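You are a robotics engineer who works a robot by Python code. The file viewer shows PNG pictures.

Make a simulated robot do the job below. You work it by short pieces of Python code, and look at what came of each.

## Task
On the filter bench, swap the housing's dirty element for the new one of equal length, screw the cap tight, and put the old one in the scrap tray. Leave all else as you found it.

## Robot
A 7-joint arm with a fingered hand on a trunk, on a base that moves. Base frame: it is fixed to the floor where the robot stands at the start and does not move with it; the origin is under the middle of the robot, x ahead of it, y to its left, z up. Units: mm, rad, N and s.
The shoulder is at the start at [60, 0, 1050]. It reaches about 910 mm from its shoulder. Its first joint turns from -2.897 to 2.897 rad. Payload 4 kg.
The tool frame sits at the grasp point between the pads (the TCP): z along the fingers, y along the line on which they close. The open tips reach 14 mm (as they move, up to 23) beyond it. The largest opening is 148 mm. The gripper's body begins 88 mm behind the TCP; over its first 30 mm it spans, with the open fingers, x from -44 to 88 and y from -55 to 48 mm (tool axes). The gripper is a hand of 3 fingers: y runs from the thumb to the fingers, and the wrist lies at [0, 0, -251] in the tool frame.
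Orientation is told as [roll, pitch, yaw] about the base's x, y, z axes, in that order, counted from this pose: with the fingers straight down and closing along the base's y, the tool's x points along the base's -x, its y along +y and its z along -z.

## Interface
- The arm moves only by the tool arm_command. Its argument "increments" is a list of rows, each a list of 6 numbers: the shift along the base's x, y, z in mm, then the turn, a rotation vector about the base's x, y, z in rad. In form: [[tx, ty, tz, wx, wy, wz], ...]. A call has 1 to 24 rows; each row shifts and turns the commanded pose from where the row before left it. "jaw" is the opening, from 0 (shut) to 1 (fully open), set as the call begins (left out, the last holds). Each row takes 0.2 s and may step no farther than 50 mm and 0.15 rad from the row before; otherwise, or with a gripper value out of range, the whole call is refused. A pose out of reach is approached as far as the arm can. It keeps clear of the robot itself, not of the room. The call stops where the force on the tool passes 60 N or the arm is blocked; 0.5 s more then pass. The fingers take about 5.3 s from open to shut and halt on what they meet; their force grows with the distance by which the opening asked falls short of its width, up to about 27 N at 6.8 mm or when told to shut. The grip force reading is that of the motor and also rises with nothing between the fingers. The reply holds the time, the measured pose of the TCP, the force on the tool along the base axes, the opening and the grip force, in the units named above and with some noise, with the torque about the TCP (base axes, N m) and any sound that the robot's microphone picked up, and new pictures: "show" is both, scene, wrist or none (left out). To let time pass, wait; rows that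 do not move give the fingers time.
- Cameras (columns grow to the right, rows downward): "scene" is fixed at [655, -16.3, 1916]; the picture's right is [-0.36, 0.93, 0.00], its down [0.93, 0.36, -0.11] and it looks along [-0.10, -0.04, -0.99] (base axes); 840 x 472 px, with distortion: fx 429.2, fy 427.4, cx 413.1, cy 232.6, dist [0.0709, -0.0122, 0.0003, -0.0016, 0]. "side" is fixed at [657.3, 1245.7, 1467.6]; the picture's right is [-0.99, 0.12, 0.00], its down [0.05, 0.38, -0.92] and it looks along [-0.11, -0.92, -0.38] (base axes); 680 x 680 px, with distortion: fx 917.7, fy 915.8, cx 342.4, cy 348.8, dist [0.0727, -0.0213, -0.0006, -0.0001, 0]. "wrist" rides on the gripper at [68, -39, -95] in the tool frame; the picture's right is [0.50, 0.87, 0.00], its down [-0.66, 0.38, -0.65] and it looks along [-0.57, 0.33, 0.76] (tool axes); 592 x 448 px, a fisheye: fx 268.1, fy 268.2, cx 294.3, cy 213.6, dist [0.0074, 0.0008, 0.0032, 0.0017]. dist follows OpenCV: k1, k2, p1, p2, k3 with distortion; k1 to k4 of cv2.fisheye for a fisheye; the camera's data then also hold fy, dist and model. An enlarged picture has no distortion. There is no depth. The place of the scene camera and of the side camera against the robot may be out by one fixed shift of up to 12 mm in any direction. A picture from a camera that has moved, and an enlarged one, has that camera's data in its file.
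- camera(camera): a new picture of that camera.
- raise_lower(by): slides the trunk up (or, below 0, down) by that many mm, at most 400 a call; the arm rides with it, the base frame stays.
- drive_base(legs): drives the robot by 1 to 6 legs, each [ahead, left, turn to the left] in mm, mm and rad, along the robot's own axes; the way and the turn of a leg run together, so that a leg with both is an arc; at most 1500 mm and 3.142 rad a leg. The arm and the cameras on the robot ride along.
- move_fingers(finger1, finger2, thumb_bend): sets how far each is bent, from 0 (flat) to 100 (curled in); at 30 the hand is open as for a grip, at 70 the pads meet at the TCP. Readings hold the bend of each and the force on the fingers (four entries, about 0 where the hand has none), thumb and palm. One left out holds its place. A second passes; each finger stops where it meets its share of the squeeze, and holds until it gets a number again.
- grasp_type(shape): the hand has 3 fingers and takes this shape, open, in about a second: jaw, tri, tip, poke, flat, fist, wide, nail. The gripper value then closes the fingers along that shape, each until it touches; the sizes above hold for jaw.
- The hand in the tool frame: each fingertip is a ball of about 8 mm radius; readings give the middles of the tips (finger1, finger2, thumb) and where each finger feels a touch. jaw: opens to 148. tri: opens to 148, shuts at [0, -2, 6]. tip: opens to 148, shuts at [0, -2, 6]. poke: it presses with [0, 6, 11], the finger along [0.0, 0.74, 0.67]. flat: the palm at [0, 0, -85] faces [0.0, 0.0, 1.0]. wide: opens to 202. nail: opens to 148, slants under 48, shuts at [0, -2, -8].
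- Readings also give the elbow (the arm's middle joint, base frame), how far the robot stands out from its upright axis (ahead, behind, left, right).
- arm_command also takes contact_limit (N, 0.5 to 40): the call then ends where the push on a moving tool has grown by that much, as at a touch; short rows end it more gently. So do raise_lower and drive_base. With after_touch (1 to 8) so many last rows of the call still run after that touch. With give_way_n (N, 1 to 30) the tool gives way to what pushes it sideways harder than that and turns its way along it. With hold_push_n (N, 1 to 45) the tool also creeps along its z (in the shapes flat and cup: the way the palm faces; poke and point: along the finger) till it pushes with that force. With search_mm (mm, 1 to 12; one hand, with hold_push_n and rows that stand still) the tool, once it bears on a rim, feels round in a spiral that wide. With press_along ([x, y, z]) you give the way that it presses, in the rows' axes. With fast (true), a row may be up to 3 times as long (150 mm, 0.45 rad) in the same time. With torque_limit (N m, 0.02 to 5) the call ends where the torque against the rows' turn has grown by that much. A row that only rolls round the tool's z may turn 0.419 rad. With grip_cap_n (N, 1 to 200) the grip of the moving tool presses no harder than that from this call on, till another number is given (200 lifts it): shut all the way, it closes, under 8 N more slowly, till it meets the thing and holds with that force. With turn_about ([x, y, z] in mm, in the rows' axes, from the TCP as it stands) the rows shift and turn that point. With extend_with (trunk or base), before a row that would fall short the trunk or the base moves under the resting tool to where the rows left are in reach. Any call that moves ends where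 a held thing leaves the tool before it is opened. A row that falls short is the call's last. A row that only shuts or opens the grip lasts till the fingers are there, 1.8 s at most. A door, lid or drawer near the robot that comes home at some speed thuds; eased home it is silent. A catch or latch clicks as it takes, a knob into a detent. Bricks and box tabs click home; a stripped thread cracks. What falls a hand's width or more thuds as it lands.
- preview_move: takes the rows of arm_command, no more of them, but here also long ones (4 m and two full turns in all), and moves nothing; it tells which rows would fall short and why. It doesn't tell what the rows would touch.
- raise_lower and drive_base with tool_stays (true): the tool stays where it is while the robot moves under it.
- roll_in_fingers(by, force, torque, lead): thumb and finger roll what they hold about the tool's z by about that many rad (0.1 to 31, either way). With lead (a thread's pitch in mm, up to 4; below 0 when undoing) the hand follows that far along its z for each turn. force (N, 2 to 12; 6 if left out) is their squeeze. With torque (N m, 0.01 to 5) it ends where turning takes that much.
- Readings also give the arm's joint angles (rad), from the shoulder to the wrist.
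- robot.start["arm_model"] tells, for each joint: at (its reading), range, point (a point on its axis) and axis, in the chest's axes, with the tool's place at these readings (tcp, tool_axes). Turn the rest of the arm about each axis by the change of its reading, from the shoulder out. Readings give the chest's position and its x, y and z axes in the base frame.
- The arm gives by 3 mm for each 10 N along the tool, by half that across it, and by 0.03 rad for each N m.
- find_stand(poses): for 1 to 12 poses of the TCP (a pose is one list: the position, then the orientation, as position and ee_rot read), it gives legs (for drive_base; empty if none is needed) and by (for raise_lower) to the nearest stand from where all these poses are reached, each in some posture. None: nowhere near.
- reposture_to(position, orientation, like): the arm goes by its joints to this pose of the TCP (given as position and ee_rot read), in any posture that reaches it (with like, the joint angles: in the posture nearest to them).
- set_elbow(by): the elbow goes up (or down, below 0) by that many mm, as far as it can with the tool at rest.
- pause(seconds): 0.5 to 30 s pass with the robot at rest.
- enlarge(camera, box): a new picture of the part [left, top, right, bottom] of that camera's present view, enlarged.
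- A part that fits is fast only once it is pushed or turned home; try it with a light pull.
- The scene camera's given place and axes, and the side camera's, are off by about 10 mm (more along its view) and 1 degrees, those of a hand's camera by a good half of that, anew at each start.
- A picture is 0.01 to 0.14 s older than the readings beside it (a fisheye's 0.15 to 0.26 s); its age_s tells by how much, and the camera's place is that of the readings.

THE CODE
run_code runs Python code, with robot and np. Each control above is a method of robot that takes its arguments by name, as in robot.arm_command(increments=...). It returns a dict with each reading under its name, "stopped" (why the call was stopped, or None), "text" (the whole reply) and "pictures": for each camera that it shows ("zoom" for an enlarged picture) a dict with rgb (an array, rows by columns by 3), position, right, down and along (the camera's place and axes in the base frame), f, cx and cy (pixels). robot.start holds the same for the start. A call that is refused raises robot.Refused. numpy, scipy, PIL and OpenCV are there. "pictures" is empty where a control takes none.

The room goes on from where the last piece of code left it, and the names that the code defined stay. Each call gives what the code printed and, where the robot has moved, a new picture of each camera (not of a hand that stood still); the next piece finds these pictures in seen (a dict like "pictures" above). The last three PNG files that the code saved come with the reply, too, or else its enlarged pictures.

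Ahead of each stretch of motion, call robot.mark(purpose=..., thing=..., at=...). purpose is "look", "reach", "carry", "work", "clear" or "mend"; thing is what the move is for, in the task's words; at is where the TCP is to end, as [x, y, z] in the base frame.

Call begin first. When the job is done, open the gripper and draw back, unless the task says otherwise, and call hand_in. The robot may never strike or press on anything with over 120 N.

Request:
begin()

```text
The code runs in /workdir/runs/start0.
time: 0.0
position: [233.9, -240.5, 1172.7]
ee_rot: [0.0, -0.001, 0.0]
contact_force: [0.0, -0.6, 0.6]
torque: [0.0, -0.02, -0.04]
width: 147.7
grip_force: 0.1
shape: jaw
bend: [30.0, 30.0, 30.0]
finger forces: [0.0, 0.0, 0.0, 0.0, 0.0, 0.1]
fingertips: [[70.8, 40.6, 6.1], [-70.5, 40.6, 5.9], [-0.8, -82.0, 6.3]]
joint angles: [-0.454, -0.463, -0.944, 1.759, -0.372, 1.66, -2.044]
elbow: [-45.0, -84.5, 1359.7]
trunk travel left (down, up): [-485.0, 105.0]
robot x, y, heading: [-1.2, 0.3, -0.001]
stands out: [316.0, 285.0, 340.0, 332.0]
chest position: [-0.1, 0.1, 1048.4]
chest axes: [[1.0, 0.0, 0.0], [0.0, 1.0, 0.0], [0.0, 0.0, 1.0]]
at 0 s; pictures: scene, wrist, side
```

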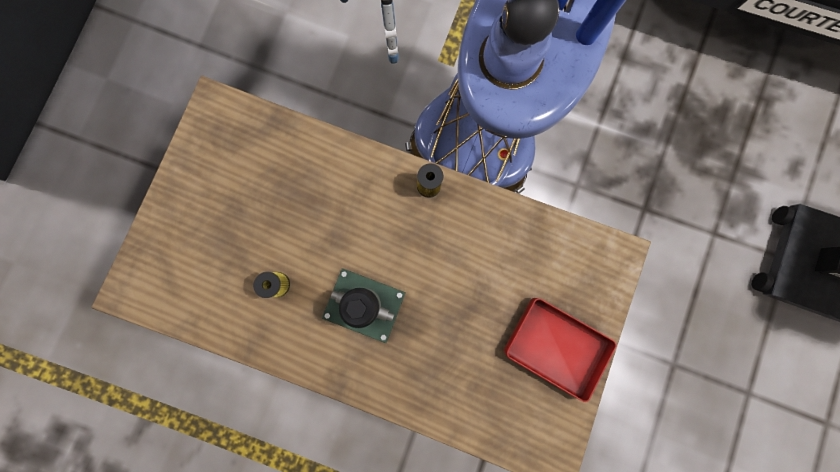

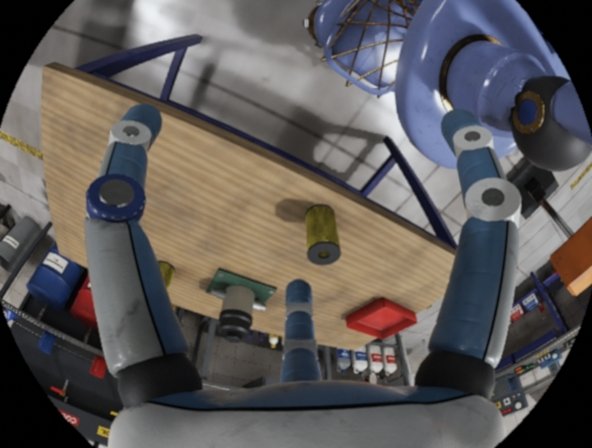

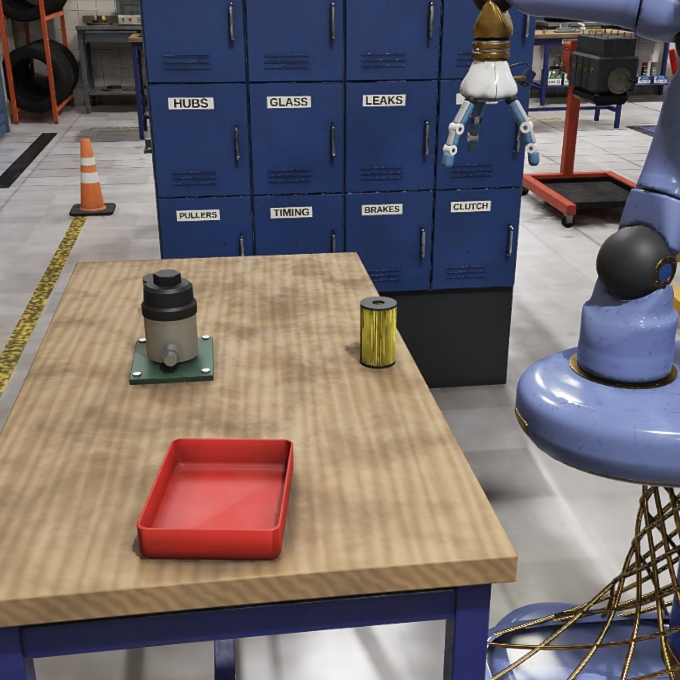

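```python
import json
from PIL import Image
s=robot.start
print(s.keys())
print(s['arm_model'])
for k,v in s['pictures'].items():
    print(k,{a:(b if a!='rgb' else b.shape) for a,b in v.items()})
z1=robot.enlarge(camera='scene',box=[240,240,420,360])
z2=robot.enlarge(camera='side',box=[100,240,260,400])
z3=robot.enlarge(camera='side',box=[320,270,440,390])
for z in (z1,z2,z3):
    print(z['text'])
    print({a:(b if a!='rgb' else b.shape) for a,b in z['pictures']['zoom'].items()})
```

```text
dict_keys(['stopped', 'text', 'time', 'position', 'ee_rot', 'contact_force', 'torque', 'width', 'grip_force', 'shape', 'bend', 'finger forces', 'fingertips', 'joint angles', 'elbow', 'trunk travel left (down, up)', 'robot x, y, heading', 'stands out', 'chest position', 'chest axes', 'pictures', 'arm_model'])
{'at': [-0.45309, -0.46199, -0.94492, 1.75877, -0.37123, 1.65998, -2.04413], 'range': [[-2.86234, 2.86234], [-1.46608, 2.05949], [-2.56563, 2.56563], [0.03491, 2.56563], [-2.86234, 2.86234], [-2.00713, 2.00713], [-3.00197, 3.00197]], 'point': [[60.0, 0.0, -161.7], [60.1, 0.0, 0.2], [19.6, -19.7, 90.6], [-44.7, -83.9, 311.0], [38.3, -141.3, 354.2], [233.3, -241.1, 373.8], [233.3, -241.1, 303.8]], 'axis': [[0.0, 0.0, -1.0], [-0.4377, 0.8991, 0.0], [-0.4008, -0.1951, 0.8952], [0.3959, 0.8443, 0.3613], [0.8866, -0.4539, 0.0892], [0.4557, 0.8901, 0.0], [0.0001, 0.0, -1.0]], 'slides': [False, False, False, False, False, False, False], 'tcp': [233.3, -241.1, 123.1], 'tool_axes': [[-1.0, -0.0002, -0.0001], [-0.0002, 1.0, 0.0], [0.0001, 0.0, -1.0]]}
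scene {'position': array([ 655. ,  -16.3, 1916. ]), 'right': array([-0.3608,  0.9326,  0.    ]), 'down': array([ 0.9269,  0.3586, -0.111 ]), 'along': array([-0.1035, -0.04  , -0.9938]), 'f': 429.2, 'cx': 413.1, 'cy': 232.6, 'fy': 427.4, 'dist': array([ 0.0709, -0.0122,  0.0003, -0.0016,  0.    ]), 'model': 'radial', 'age_s': 0.092, 'rgb': (472, 840, 3)}
wrist {'position': array([ 166.6, -279.7, 1268.5]), 'right': array([-5.014e-01,  8.652e-01, -1.000e-04]), 'down': array([0.6551, 0.3797, 0.6533]), 'along': array([ 0.5652,  0.3274, -0.7571]), 'f': 268.1, 'cx': 294.3, 'cy': 213.6, 'fy': 268.2, 'dist': array([0.0074, 0.0008, 0.0032, 0.0017]), 'model': 'fisheye', 'age_s': 0.228, 'rgb': (448, 592, 3)}
side {'position': array([ 657.3, 1245.7, 1467.6]), 'right': array([-0.9926,  0.1212,  0.    ]), 'down': array([ 0.0466,  0.3819, -0.923 ]), 'along': array([-0.1119, -0.9162, -0.3848]), 'f': 917.7, 'cx': 342.4, 'cy': 348.8, 'fy': 915.8, 'dist': array([ 0.0727, -0.0213, -0.0006, -0.0001,  0.    ]), 'model': 'radial', 'age_s': 0.07, 'rgb': (680, 680, 3)}
3.96 times; it has an f, cx and cy of its own
{'position': array([ 655. ,  -16.3, 1916. ]), 'right': array([-0.3608,  0.9326,  0.    ]), 'down': array([ 0.9269,  0.3586, -0.111 ]), 'along': array([-0.1035, -0.04  , -0.9938]), 'f': 1699.3, 'cx': 744.5, 'cy': -29.0, 'age_s': 0.092, 'rgb': (475, 840, 3)}
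4.25 times; it has an f, cx and cy of its own
{'position': array([ 657.3, 1245.7, 1467.6]), 'right': array([-0.9926,  0.1212,  0.    ]), 'down': array([ 0.0466,  0.3819, -0.923 ]), 'along': array([-0.1119, -0.9162, -0.3848]), 'f': 3898.1, 'cx': 1026.9, 'cy': 462.0, 'age_s': 0.07, 'rgb': (680, 680, 3)}
5.66 times; it has an f, cx and cy of its own
{'position': array([ 657.3, 1245.7, 1467.6]), 'right': array([-0.9926,  0.1212,  0.    ]), 'down': array([ 0.0466,  0.3819, -0.923 ]), 'along': array([-0.1119, -0.9162, -0.3848]), 'f': 5192.1, 'cx': 127.4, 'cy': 446.3, 'age_s': 0.07, 'rgb': (680, 680, 3)}
at 0 s; pictures: 002_zoom.png, 003_zoom.png, 004_zoom.png
```

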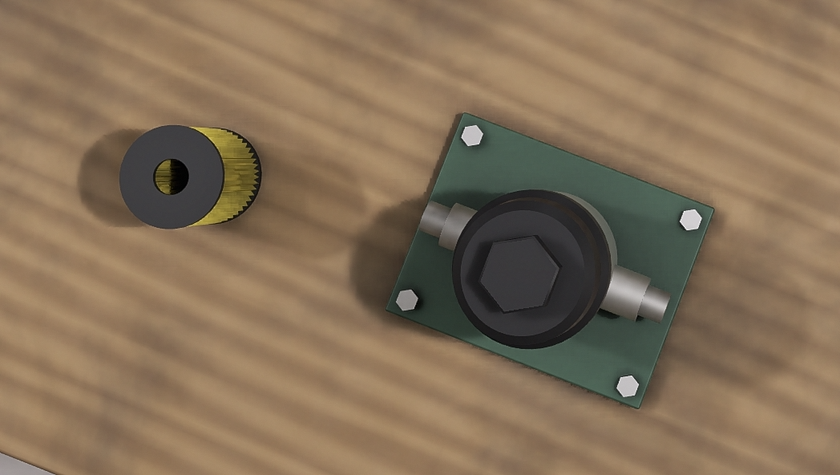

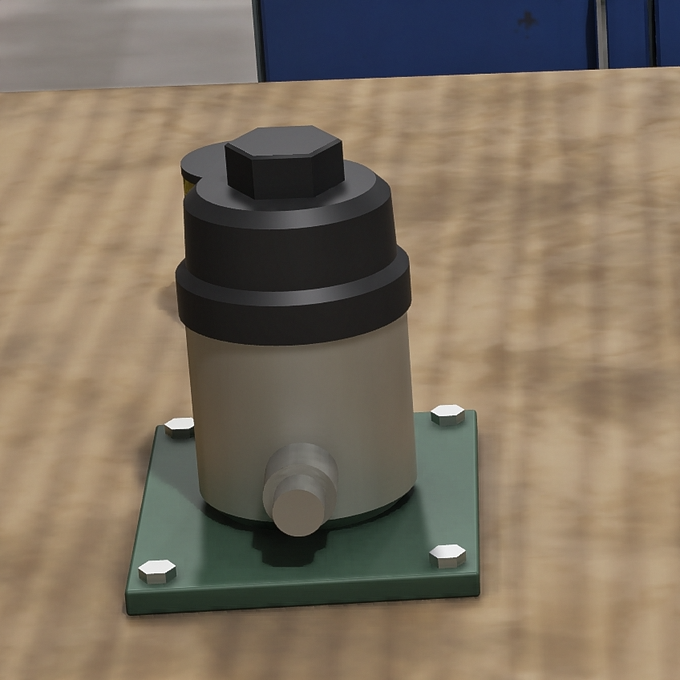

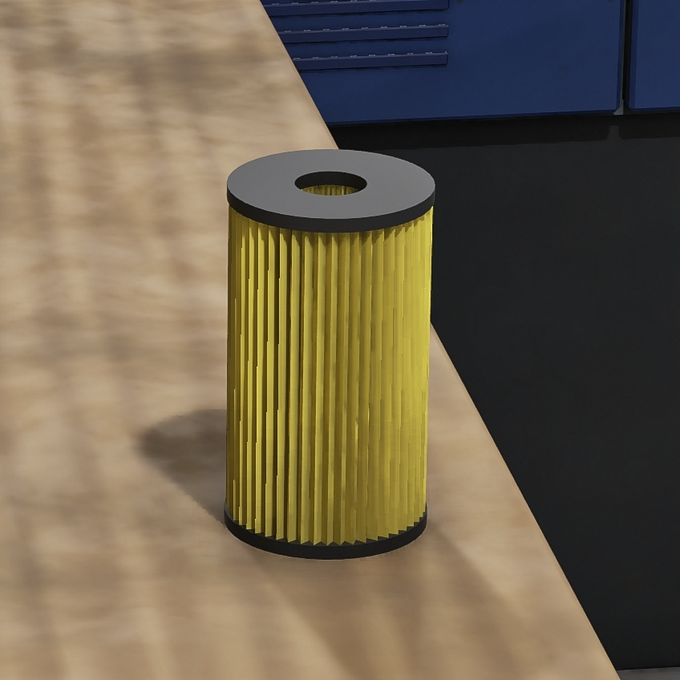

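```python
import cv2
Z={'sc_h':z1['pictures']['zoom'],'sd_h':z2['pictures']['zoom'],'sd_A':z3['pictures']['zoom']}
def ray(p,u,v):
    if 'model' in p:
        K=np.array([[p['f'],0,p['cx']],[0,p['fy'],p['cy']],[0,0,1.]])
        pt=np.array([[[u,v]]],float)
        if p['model']=='fisheye':
            x,y=cv2.fisheye.undistortPoints(pt,K,np.array(p['dist'],float))[0,0]
        else:
            x,y=cv2.undistortPoints(pt,K,np.array(p['dist'],float))[0,0]
    else:
        x=(u-p['cx'])/p['f'];y=(v-p['cy'])/p['f']
    d=np.array(p['along'])+x*np.array(p['right'])+y*np.array(p['down'])
    return np.array(p['position'],float),d/np.linalg.norm(d)
def proj(p,P):
    P=np.atleast_2d(np.array(P,float))
    R=np.array([p['right'],p['down'],p['along']])
    Q=(P-p['position'])@R.T
    if 'model' in p:
        K=np.array([[p['f'],0,p['cx']],[0,p['fy'],p['cy']],[0,0,1.]])
        if p['model']=='fisheye':
            r=np.hypot(Q[:,0],Q[:,1]);th=np.arctan2(r,Q[:,2]);k=p['dist']
            td=th*(1+k[0]*th**2+k[1]*th**4+k[2]*th**6+k[3]*th**8)
            return np.c_[p['cx']+p['f']*td*Q[:,0]/r,p['cy']+p['fy']*td*Q[:,1]/r]
        return cv2.projectPoints(Q,np.zeros(3),np.zeros(3),K,np.array(p['dist'],float))[0][:,0]
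    return np.c_[p['cx']+p['f']*Q[:,0]/Q[:,2],p['cy']+p['f']*Q[:,1]/Q[:,2]]
def tri(*rays):
    A=np.zeros((3,3));b=np.zeros(3)
    for o,d in rays:
        M=np.eye(3)-np.outer(d,d);A+=M;b+=M@o
    P=np.linalg.solve(A,b)
    return P,[float(np.linalg.norm(np.cross(P-o,d))) for o,d in rays]
def onz(p,u,v,z):
    o,d=ray(p,u,v);return o+d*(z-o[2])/d[2]
np.set_printoptions(precision=2,suppress=True,linewidth=150)
a,b=Z['sc_h'],Z['sd_h']
print('hex top',tri(ray(a,519.5,273.5),ray(b,284,141)))
print('bolt +x+y',tri(ray(a,627,386),ray(b,157,567)))
print('bolt -x+y',tri(ray(a,690,219),ray(b,448,551)))
print('bolt -x-y',tri(ray(a,471,135),ray(b,447,410)))
print('bolt +x-y',tri(ray(a,406,300),ray(b,180,423)))
z=robot.enlarge(camera='scene',box=[360,140,500,220]);Z['sc_A']=z['pictures']['zoom']
z=robot.enlarge(camera='scene',box=[460,220,700,420]);Z['sc_T']=z['pictures']['zoom']
z=robot.enlarge(camera='side',box=[110,400,530,640]);Z['sd_T']=z['pictures']['zoom']
```

```text
hex top (array([ 754.47, -102.43, 1038.33]), [4.823492777677863, 4.823492777677751])
bolt +x+y (array([805.28, -32.82, 905.73]), [3.969628883267043, 3.9696288832669513])
bolt -x+y (array([703.1 , -33.77, 906.32]), [4.764322523920976, 4.764322523921203])
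bolt -x-y (array([ 704.84, -172.72,  904.95]), [5.525783894511163, 5.525783894511274])
bolt +x-y (array([ 807.18, -171.91,  904.46]), [4.858428836406431, 4.858428836406324])
at 0 s; pictures: 005_zoom.png, 006_zoom.png, 007_zoom.png
```

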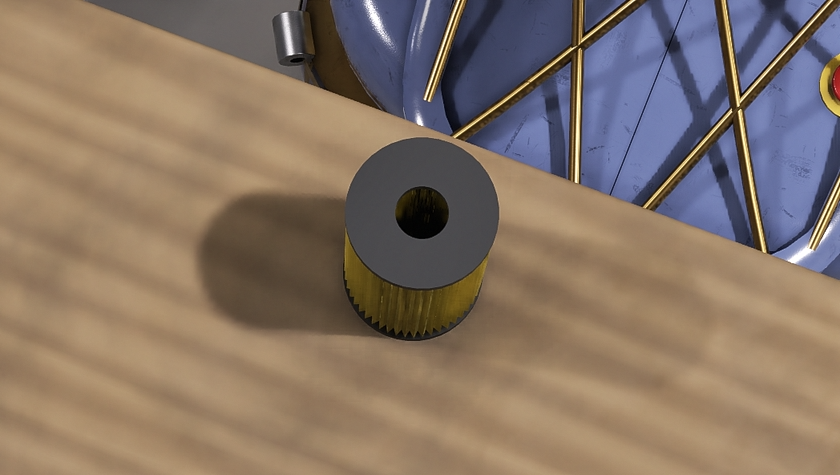

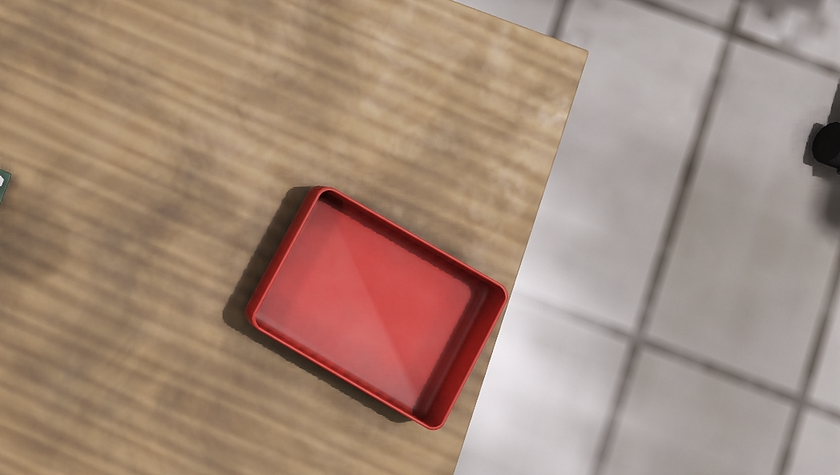

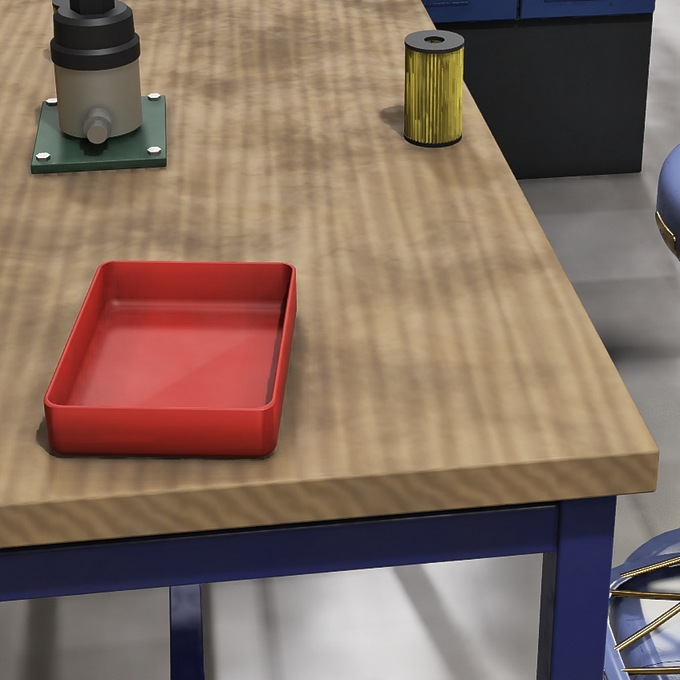

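```python
S=robot.start['pictures']
print('A top',tri(ray(Z['sc_A'],422,212.5),ray(Z['sd_A'],331,184)))
print('corner',tri(ray(Z['sc_T'],588,51),ray(Z['sd_T'],659,451)))
print('corner -x-y',tri(ray(S['scene'],202,76),ray(S['side'],357,253)))
print('corner +x-y',tri(ray(S['scene'],93,305),ray(S['side'],77,263)))
print('wrist corner -x-y',tri(ray(S['scene'],202,76),ray(S['side'],357,253),ray(S['wrist'],44,68)))
print('wrist A top',tri(ray(Z['sc_A'],422,212.5),ray(S['wrist'],323.5,253)),tri(ray(Z['sd_A'],331,184),ray(S['wrist'],323.5,253)))
for n,(u,v),(u2,v2) in [('tray -x-y',(322,183),(297,262)),('tray -x+y',(511,291),(276,410)),('tray+x+y',(438,434),(42,407)),('tray +x-y',(244,319),(101,260))]:
    print(n,tri(ray(Z['sc_T'],u,v),ray(Z['sd_T'],u2,v2)))
# fingertips in side view
from scipy.spatial.transform import Rotation as Rot
R0=np.diag([-1.,1,-1])
def Rtool(e): return Rot.from_euler('xyz',e).as_matrix()@R0
def tipsW(r): return np.array(r['position'])+np.array(r['fingertips'])@Rtool(r['ee_rot']).T
T=tipsW(robot.start);print(T);print(proj(S['side'],T));print(proj(S['scene'],T));print(proj(S['wrist'],T))
z=robot.enlarge(camera='side',box=[430,70,550,190]);Z['sd_hand']=z['pictures']['zoom'];print(proj(Z['sd_hand'],T))
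z=robot.enlarge(camera='scene',box=[300,0,440,80]);Z['sc_hand']=z['pictures']['zoom'];print(proj(Z['sc_hand'],T))
z=robot.enlarge(camera='wrist',box=[140,180,360,350]);Z['wr0']=z['pictures']['zoom']
```

```text
A top (array([435.12, -63.82, 993.21]), [6.7906079159654675, 6.790607915965492])
corner (array([372.89, 467.54, 897.59]), [5.101444369806111, 5.101444369806147])
corner -x-y (array([ 381.57, -678.52,  887.87]), [8.590089959909387, 8.590089959909236])
corner +x-y (array([ 978.37, -682.69,  881.37]), [9.279438108018578, 9.279438108018393])
wrist corner -x-y (array([ 382.18, -673.26,  887.23]), [10.14867905718812, 8.477473449109187, 6.5467903014793745])
wrist A top (array([428.02, -67.72, 982.05]), [4.552519215760668, 4.552519215760721]) (array([435.19, -73.39, 984.67]), [5.879303644939326, 5.879303644939158])
tray -x-y (array([592.2 , 254.42, 935.09]), [3.6352599285042335, 3.6352599285042726])
tray -x+y (array([621.28, 451.48, 936.97]), [2.0662707864738725, 2.0662707864737198])
tray+x+y (array([767.63, 429.64, 936.29]), [1.7710585496500244, 1.7710585496499218])
tray +x-y (array([737.92, 229.28, 932.4 ]), [4.474726367413145, 4.4747263674131945])
[[ 163.11 -199.9  1166.53]
 [ 304.41 -199.9  1166.87]
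 [ 234.71 -322.5  1166.4 ]]
[[537.07 165.64]
 [451.41 167.98]
 [474.62 152.86]]
[[416.3   -5.38]
 [388.37  64.  ]
 [339.65   5.99]]
[[453.12 126.97]
 [294.24 291.67]
 [135.26 127.9 ]]
[[606.55 540.92]
 [123.23 551.87]
 [254.13 467.04]]
[[697.71 -31.33]
 [529.28 375.17]
 [240.92  37.49]]
at 0 s; pictures: 008_zoom.png, 009_zoom.png, 010_zoom.png
```

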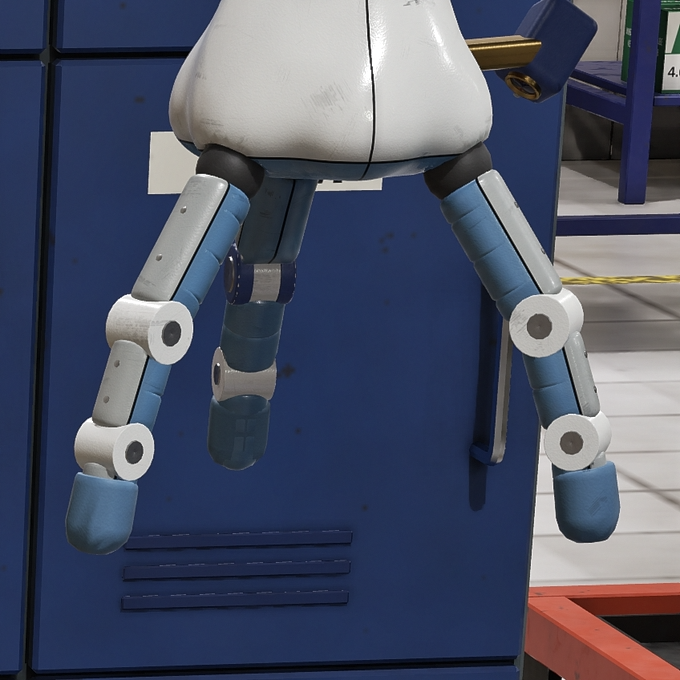

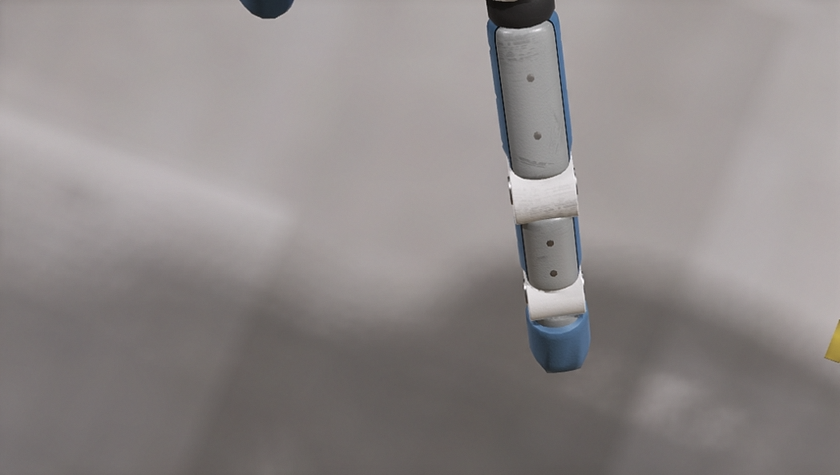

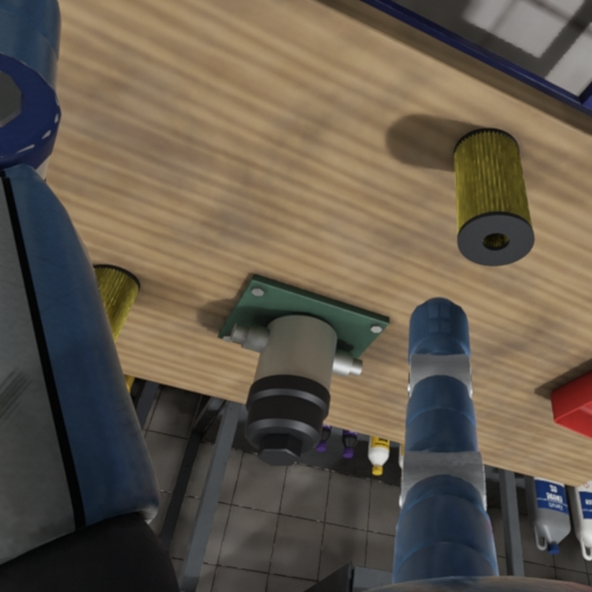

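```python
for z in (780,820,860):
    print('dish front',z,onz(S['scene'],505,135,z),onz(S['scene'],520,138,z),onz(S['scene'],458,65,z),onz(S['scene'],600,55,z))
print('base',onz(S['scene'],410,145,150),onz(S['scene'],535,160,150))
for y in (-50,0,50):
    o,d=ray(S['side'],515,408);print('side dish',o+d*(y-o[1])/d[1])
for z in (960,975,993,1010):
    c=onz(Z['sc_h'],171.5,176.5,z);e=onz(Z['sc_h'],171.5,125,z);e2=onz(Z['sc_h'],171.5,228.5,z);print('B',c,np.linalg.norm(e-e2))
e=onz(Z['sc_A'],345,212.5,993);e2=onz(Z['sc_A'],499,212.5,993);print('A diam',np.linalg.norm(e-e2))
r=robot.find_stand(poses=[[754,-102,1020,0,0,0],[754,-102,1150,0,0,0],[435,-64,970,0,0,0],[680,340,970,0,0,0],[785,-330,960,0,0,0]])
print(r['text'])
r=robot.find_stand(poses=[[754,-102,1020,0,0,0],[754,-102,1150,0,0,0]])
print(r['text'])
r=robot.preview_move(increments=[[520,138,-50,0,0,0],[0,0,-100,0,0,0]])
print(r['text'])
z=robot.enlarge(camera='scene',box=[340,0,700,240]);Z['sc_body']=z['pictures']['zoom']
z=robot.enlarge(camera='side',box=[340,330,680,680]);Z['sd_body']=z['pictures']['zoom']
```

```text
dish front 780 [196.66  74.29 780.  ] [190.18 115.   780.  ] [  56.77 -114.74  780.  ] [-104.96  237.74  780.  ]
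dish front 820 [212.8  71.1 820. ] [206.54 110.37 820.  ] [  77.83 -111.28  820.  ] [-78.2 228.8 820. ]
dish front 860 [228.94  67.91 860.  ] [222.91 105.75 860.  ] [  98.9  -107.81  860.  ] [-51.44 219.85 860.  ]
base [ 126.94 -234.43  150.  ] [ -0.33 278.53 150.  ]
side dish [217.24 -50.   804.98]
side dish [234.23   0.   830.55]
side dish [251.21  50.   856.12]
B [ 778.63 -311.58  960.  ] 57.43456098234275
B [ 776.69 -306.95  975.  ] 56.53339109245234
B [ 774.36 -301.39  993.  ] 55.45198722458392
B [ 772.16 -296.14 1010.  ] 54.430661349374994
A diam 57.10606128158171
legs: None
by: None
legs: [[300.0, 75.0, 0.0], [0.0, 0.0, 0.262]]
by: 100.0
would fall short: row 1, 2 (row 1: joint 6 at its end (1 is at the shoulder); short by 142.0 mm and 0.0 rad; no clear posture reaches the last pose from here; it does with the base 200.0 mm ahead and 0.0 to the left; it does with the tool turned by [0.0, -0.524, 0.0] rad about the base axes; with extend_with the robot looks for a place from which the rows are in reach)
fingertips at the last pose, as now bent (base frame): [[682.0, -62.0, 1016.0], [824.0, -62.0, 1016.0], [753.0, -185.0, 1016.0]]
at 0 s; pictures: scene, wrist, side, 014_zoom.png, 015_zoom.png
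```

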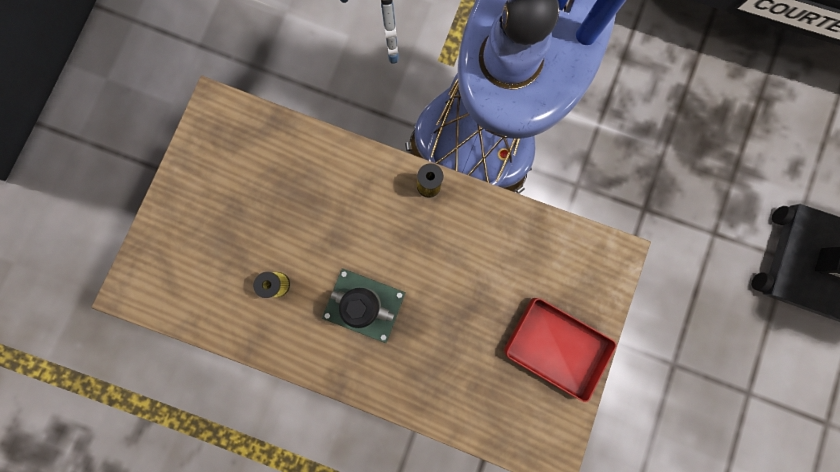

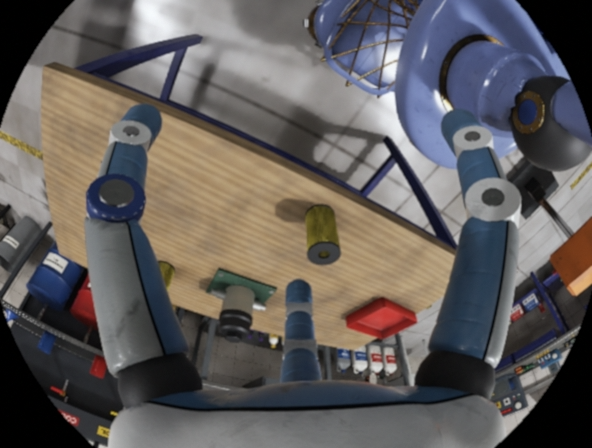

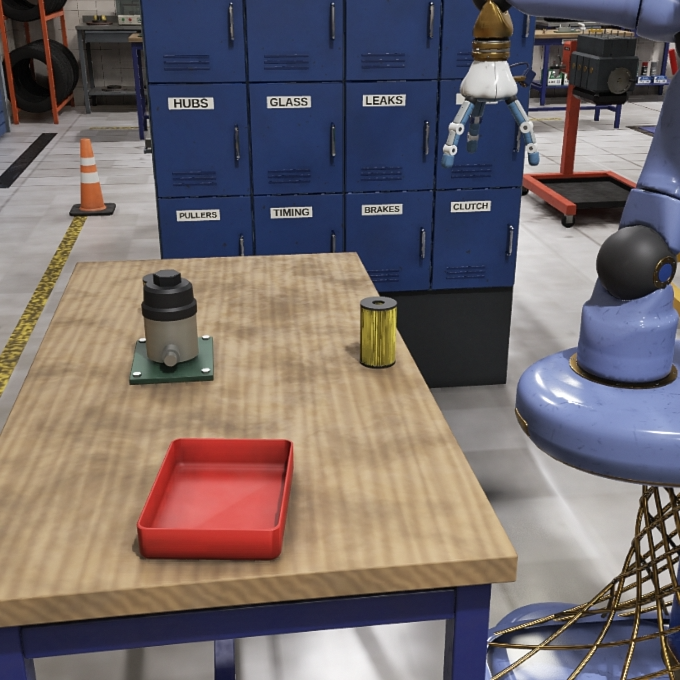

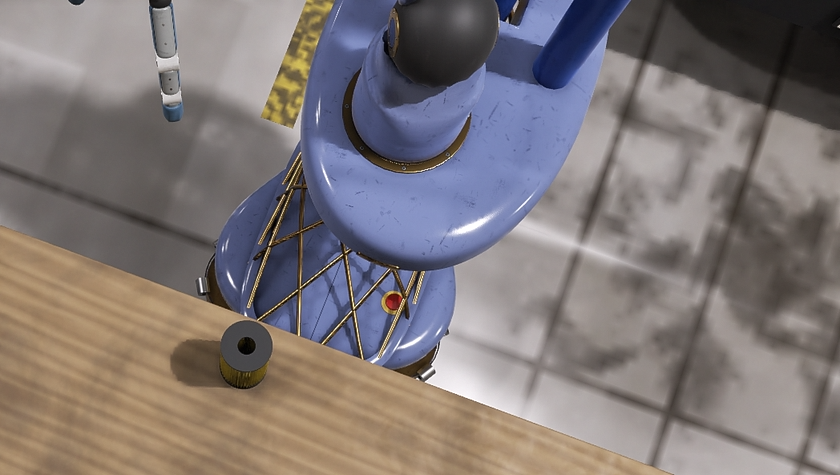

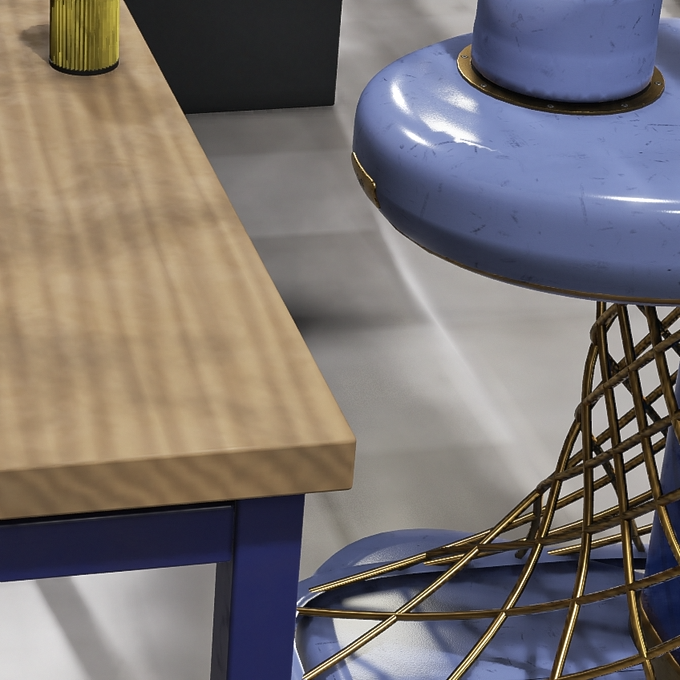

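```python
out=[(327,0),(312,45),(303,95),(301,135),(305,175),(318,212),(340,240),(370,261),(410,270),(445,267),(480,254),(515,227),(545,192),(570,155),(590,110),(603,60),(608,30)]
D=np.array([onz(Z['sc_body'],u,v,830) for u,v in out])[:,:2];print(D)
for h in (0,20,30,45,60,75,90):
    n=np.array([np.cos(np.radians(-h)),np.sin(np.radians(-h))])
    print(h,'shoulder to dish edge',((D-[60,0])@n).max())
print('mount ring',[onz(Z['sc_body'],u,v,888) for u,v in [(342,110),(404,173),(471,118),(358,72),(365,155),(450,157)]])
print('table edge',[onz(Z['sc_body'],u,v,888) for u,v in [(0,226),(300,335),(670,473)]])
# B top height from side view
o,d=ray(Z['sd_h'],181,165)
for y in (-300,-310): print(o+d*(y-o[1])/d[1])
o,d=ray(Z['sd_A'],331,184);P=o+d*(-66-o[1])/d[1];print('A top',P)
o,d=ray(Z['sd_A'],326,559);P=o+d*(-66+28-o[1])/d[1];print('A bottom front',P)
o,d=ray(Z['sd_A'],331,219);P=o+d*(-66+28-o[1])/d[1];print('A top front',P)
for n,(u,v),dy in [('hex top',(284,141),0),('hex base',(284,198),18),('cap top edge',(287,209),32),('upper cyl top',(290,229),37.5),('upper cyl bottom',(292,290),37.5),('ring top',(294,305),42),('ring bottom',(296,346),42),('plate bottom',(303,606),81),('plate top',(303,584),81)]:
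    o,d=ray(Z['sd_h'],u,v);print(n,o+d*(-102+dy-o[1])/d[1])
z=robot.enlarge(camera='wrist',box=[30,0,470,270])
z=robot.enlarge(camera='side',box=[0,480,680,680])
```

```text
[[ -95.23 -140.08]
 [ -27.51 -136.44]
 [  43.08 -122.95]
 [  96.39 -105.86]
 [ 146.27  -81.6 ]
 [ 187.55  -48.04]
 [ 212.79   -8.06]
 [ 225.26   38.09]
 [ 217.86   90.68]
 [ 197.67  131.74]
 [ 164.75  168.42]
 [ 113.79  199.09]
 [  54.45  220.35]
 [  -5.68  234.78]
 [ -74.65  239.65]
 [-147.83  233.64]
 [-190.87  226.49]]
0 shoulder to dish edge 165.26143900902957
20 shoulder to dish edge 146.33254198231919
30 shoulder to dish edge 136.35098993407357
45 shoulder to dish edge 124.15710827630988
60 shoulder to dish edge 113.80529619355517
75 shoulder to dish edge 114.3775716429394
90 shoulder to dish edge 140.08347032778323
mount ring [array([ 76.73, -64.59, 888.  ]), array([126.51,  35.99, 888.  ]), array([ 28.25,  90.04, 888.  ]), array([ 21.96, -63.21, 888.  ]), array([121.96, -17.36, 888.  ]), array([ 86.14,  82.49, 888.  ])]
table edge [array([ 371.3 , -406.89,  888.  ]), array([366.59, -12.55, 888.  ]), array([365.05, 459.81, 888.  ])]
[ 816.3  -300.    967.31]
[ 817.33 -310.    964.07]
A top [441.43 -66.   991.01]
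A bottom front [445.75 -38.   892.26]
A top front [445.88 -38.   991.29]
hex top [ 759.25 -102.   1038.9 ]
hex base [ 759.41  -84.   1023.58]
cap top edge [ 757.59  -70.   1024.17]
upper cyl top [ 756.67  -64.5  1018.63]
upper cyl bottom [757.6 -64.5 996. ]
ring top [756.96 -60.   992.  ]
ring bottom [757.36 -60.   976.62]
plate bottom [758.89 -21.   893.71]
plate top [758.29 -21.   902.17]
at 0 s; pictures: 017_zoom.png, 018_zoom.png
```

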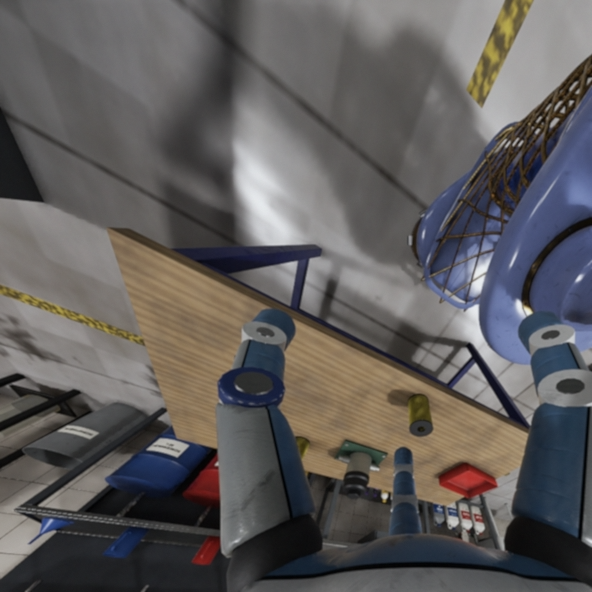

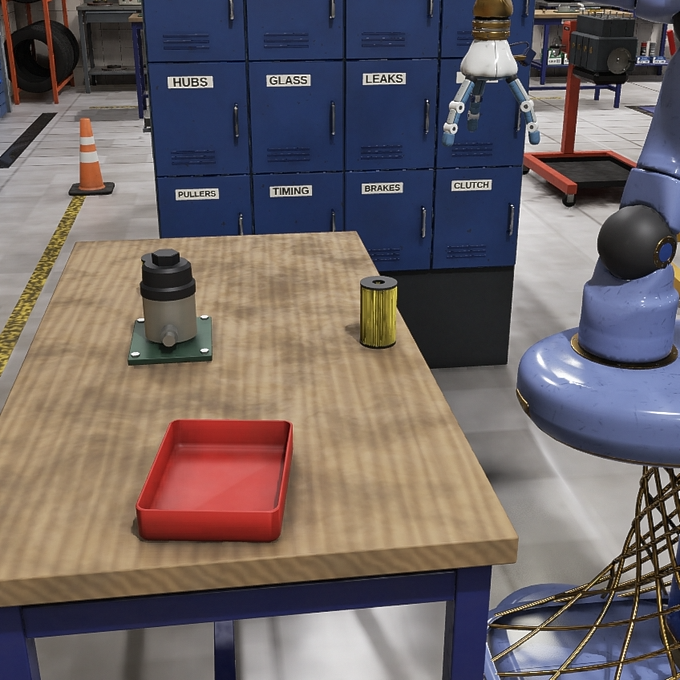

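```python
from scipy.optimize import least_squares
AM=robot.start['arm_model']
q0=np.array(AM['at']);QR=np.array(AM['range']);PT=np.array(AM['point']);AX=np.array(AM['axis']);AX/=np.linalg.norm(AX,axis=1)[:,None]
def fk(q,all=False):
    R=np.eye(3);t=np.zeros(3);pts=[]
    for i in range(7):
        pts.append(R@PT[i]+t)
        Ri=Rot.from_rotvec(AX[i]*(q[i]-q0[i])).as_matrix()
        t=R@(PT[i]-Ri@PT[i])+t;R=R@Ri
    p=R@np.array(AM['tcp'])+t;Rt=R@np.array(AM['tool_axes']).T
    return (p,Rt,np.array(pts)) if all else (p,Rt)
for q4 in (0.035,0.3,0.5,0.8,1.0,1.5,2,2.3,2.565):
    q=q0.copy();q[3]=q4;p,R,pts=fk(q,True);print(q4,np.linalg.norm(pts[5]-pts[1]))
def ik(P,stand,qs):
    x,y,h,zc=stand
    Rb=Rot.from_euler('z',h).as_matrix();Pc=Rb.T@(np.array(P,float)-[x,y,zc])
    def f(q):
        p,R=fk(np.r_[q,0]);return np.r_[p-Pc,300*(R[:,2]-[0,0,-1]),0.3*(q-qs[:6])]
    s=least_squares(f,qs[:6],bounds=(QR[:6,0],QR[:6,1]))
    p,R,pts=fk(np.r_[s.x,0],True)
    yaw0=Rot.from_matrix(Rb@R@R0.T).as_euler('xyz')[2]
    return s.x,round(float(np.linalg.norm(s.fun[:6])),1),round(yaw0,2),Rb@pts[3]+[x,y,zc]
for h,sx,sy in ((0,180,-80),(0.785,218,-80)):
    st=(sx-60*np.cos(h),sy-60*np.sin(h),h,1150);print(st)
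    for n,P in [('cap',(754,-102,1010)),('up',(754,-102,1120)),('B',(778,-310,950)),('Bup',(765,-220,1100)),('A',(436,-66,975)),('tray',(665,310,975)),('tray up',(660,290,1050))]:
        print(n,*ik(P,st,np.array([h+0.3,0.6,-0.5,1.3,-0.3,1.4,0])))
```

```text
0.035 661.1877898273394
0.3 663.5122627376923
0.5 657.5621225997446
0.8 636.3594677661905
1.0 614.2456268132787
1.5 532.759074571284
2 418.18079042697764
2.3 336.4537254581431
2.565 257.95100588700365
(np.float64(120.0), np.float64(-80.0), 0, 1150)
cap [ 0.    0.79 -0.06  1.21  0.05  1.14] 0.0 -1.64 [ 444.95  -83.25 1361.05]
up [-0.01  0.72 -0.1   0.99  0.06  1.43] 0.0 -1.64 [ 429.31  -81.   1379.34]
B [ 0.33  1.14 -0.11  0.73  0.11  1.28] 0.0 -1.98 [ 482.24 -187.24 1258.95]
Bup [ 0.18  0.85 -0.13  0.82  0.1   1.47] 0.0 -1.85 [ 451.09 -134.13 1345.77]
A [-0.11  0.06 -0.06  2.53  0.01  0.54] 0.0 -1.52 [ 237.88  -75.68 1483.76]
tray [-0.64  1.01  0.09  0.89 -0.08  1.24] 0.0 -0.86 [ 422.88  104.57 1297.22]
tray up [-0.62  0.88  0.09  0.92 -0.07  1.35] 0.0 -0.88 [ 408.57   86.44 1336.54]
(np.float64(175.55670384996802), np.float64(-122.40951086632197), 0.785, 1150)
cap [ 0.79  0.67 -0.06  1.42  0.04  1.05] 0.0 -1.64 [ 456.28  -82.49 1390.78]
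up [ 0.76  0.58 -0.1   1.24  0.06  1.33] 0.0 -1.65 [ 432.05  -79.01 1412.58]
B [ 1.11  0.98 -0.13  1.05  0.12  1.12] 0.0 -2.02 [ 499.66 -180.63 1308.99]
Bup [ 0.95  0.69 -0.16  1.11  0.1   1.35] 0.0 -1.88 [ 455.78 -125.12 1387.03]
A [ 2.17  0.5   1.62  2.57 -0.72  0.79] 20.9 -0.75 [ 283.9  -230.11 1446.46]
tray [ 0.14  0.9   0.14  1.12 -0.12  1.13] 0.0 -0.79 [ 443.96   95.65 1331.2 ]
tray up [ 0.16  0.76  0.14  1.14 -0.1   1.25] 0.0 -0.82 [ 425.61   74.6  1368.52]
at 0 s; pictures: none, as the robot has not moved
```

```python
off=np.array([120,-80,100.])
p0=np.array(robot.start['position'])
def prev(pts,yaws,p=None):
    p=p0.copy() if p is None else np.array(p);rows=[]
    for P,w in zip(pts,yaws):
        P=np.array(P,float)-off;rows.append(list(P-p)+[0,0,w]);p=P
    print(robot.preview_move(increments=rows)['text'])
prev([(754,-102,1100),(754,-102,1010),(754,-102,1012),(754,-102,1130),(778,-310,1000),(778,-310,950),(665,310,1060),(665,310,970)],[-4.4,0,5.5,0,-2,0,0,0])
prev([(754,-102,1130),(436,-66,1060),(436,-66,975)],[-2,0,0])
for w in (-4.4,-4.6,-4.8,-5.0,-5.2): prev([(754,-102,1100),(754,-102,1010)],[w,0])
```

```text
every row is in reach
fingertips at the last pose, as now bent (base frame): [[532.0, 470.0, 864.0], [621.0, 359.0, 864.0], [480.0, 338.0, 864.0]]
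every row is in reach
fingertips at the last pose, as now bent (base frame): [[382.0, 61.0, 869.0], [323.0, -68.0, 869.0], [241.0, 48.0, 869.0]]
every row is in reach
fingertips at the last pose, as now bent (base frame): [[616.0, -103.0, 904.0], [573.0, 32.0, 904.0], [711.0, 3.0, 904.0]]
every row is in reach
fingertips at the last pose, as now bent (base frame): [[601.0, -98.0, 904.0], [585.0, 43.0, 904.0], [715.0, -13.0, 904.0]]
every row is in reach
fingertips at the last pose, as now bent (base frame): [[586.0, -90.0, 904.0], [599.0, 52.0, 904.0], [715.0, -30.0, 904.0]]
every row is in reach
fingertips at the last pose, as now bent (base frame): [[574.0, -79.0, 904.0], [614.0, 57.0, 904.0], [712.0, -46.0, 904.0]]
every row is in reach
fingertips at the last pose, as now bent (base frame): [[564.0, -66.0, 904.0], [630.0, 59.0, 904.0], [706.0, -61.0, 904.0]]
at 0 s; pictures: scene, wrist, side
```

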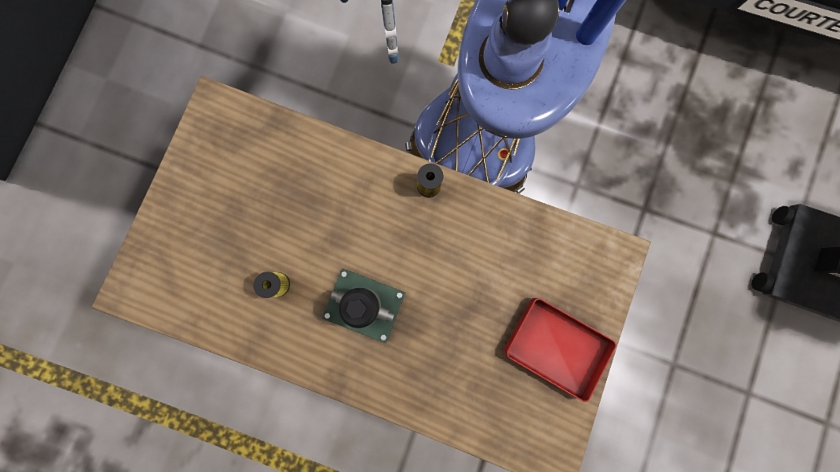

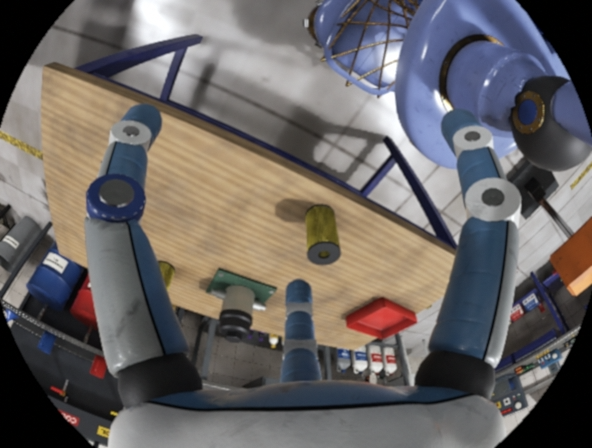

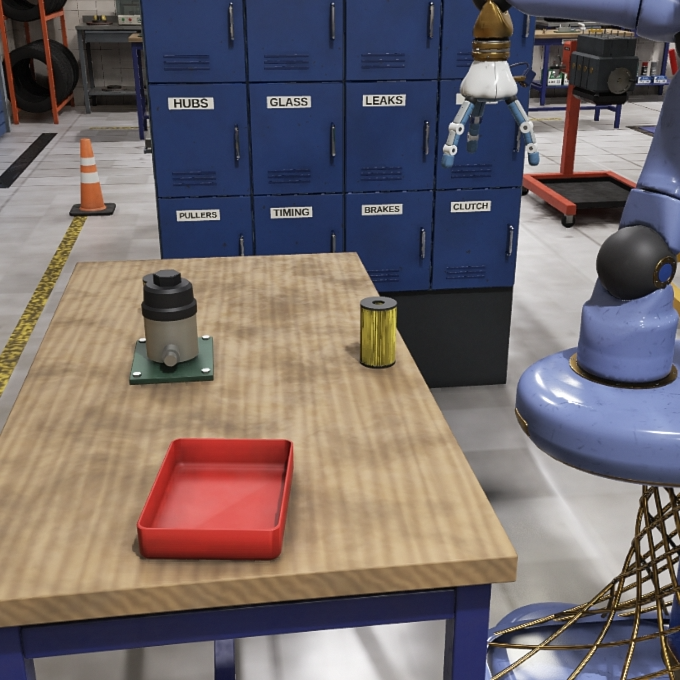

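```python
def brief(r,keys=('time','stopped','position','ee_rot','contact_force','torque','width','grip_force','finger forces','fingertips','joint angles')):
    for k in keys: print(k,r.get(k))
robot.mark(purpose='reach',thing='housing cap',at=[754,-102,1010])
r=robot.raise_lower(by=95)
brief(r,('stopped','position','chest position','trunk travel left (down, up)'))
r=robot.drive_base(legs=[[115,-80,0]])
print(r['text'])
```

```text
stopped None
position [233.4, -241.2, 1267.7]
chest position [-1.1, -0.1, 1144.2]
trunk travel left (down, up) [-580.0, 10.0]
time: 3.5
position: [346.9, -321.9, 1267.0]
ee_rot: [0.0, -0.001, 0.002]
contact_force: [0.9, 1.1, -0.8]
torque: [0.01, 0.0, 0.02]
width: 147.7
grip_force: 0.1
shape: jaw
bend: [30.0, 30.0, 30.0]
finger forces: [0.0, 0.1, 0.0, 0.1, 0.0, 0.0]
fingertips: [[70.8, 40.6, 6.1], [-70.5, 40.6, 5.9], [-0.8, -82.0, 6.3]]
joint angles: [-0.454, -0.461, -0.946, 1.758, -0.372, 1.66, -2.044]
elbow: [70.5, -167.2, 1454.8]
trunk travel left (down, up): [-579.0, 11.0]
robot x, y, heading: [116.1, -81.4, 0.004]
stands out: [316.0, 344.0, 340.0, 332.0]
chest position: [113.4, -81.3, 1144.3]
chest axes: [[1.0, 0.0016, 0.0003], [-0.0016, 1.0, -0.0001], [-0.0003, 0.0001, 1.0]]
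at 3 s; pictures: scene, wrist, side
```

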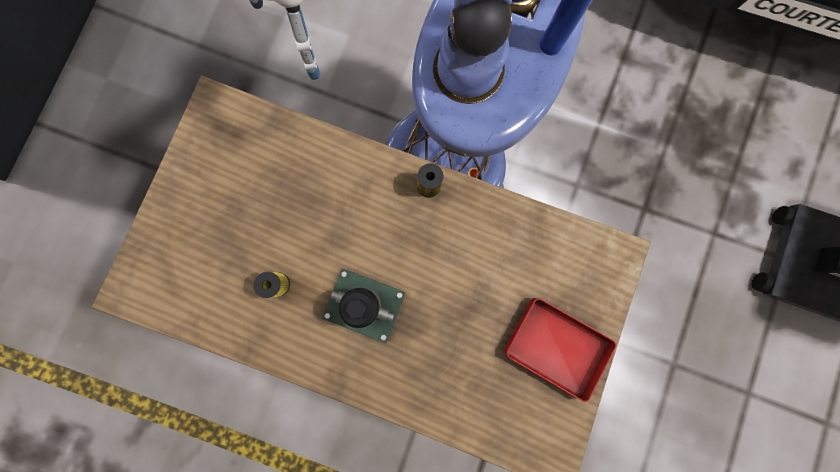

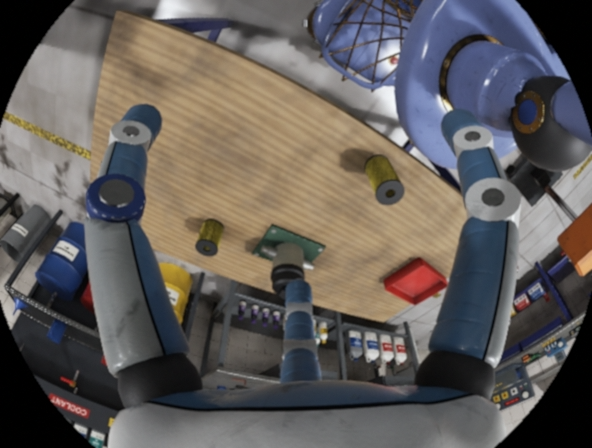

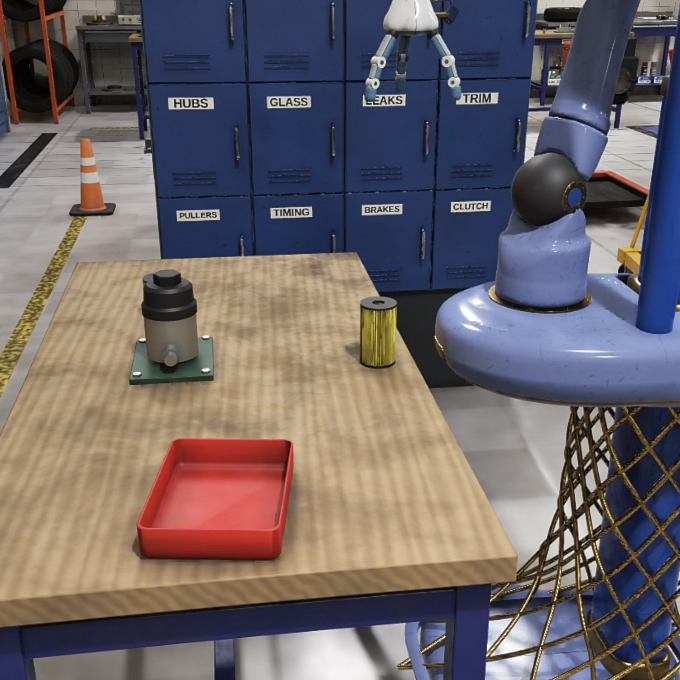

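```python
r1=r;T1=tipsW(r);W1=seen['wrist']
z=robot.enlarge(camera='side',box=[355,5,475,125]);Z['sd_hand1']=z['pictures']['zoom'];print(proj(Z['sd_hand1'],T1))
z=robot.enlarge(camera='scene',box=[220,0,360,85]);Z['sc_hand1']=z['pictures']['zoom'];print(proj(Z['sc_hand1'],T1))
z=robot.enlarge(camera='wrist',box=[185,120,415,310]);Z['wr1']=z['pictures']['zoom']
```

```text
[[593.32 536.83]
 [113.48 543.81]
 [273.67 487.93]]
[[717.74   1.19]
 [529.88 436.7 ]
 [229.4   75.6 ]]
at 3 s; pictures: 030_zoom.png, 031_zoom.png, 032_zoom.png
```

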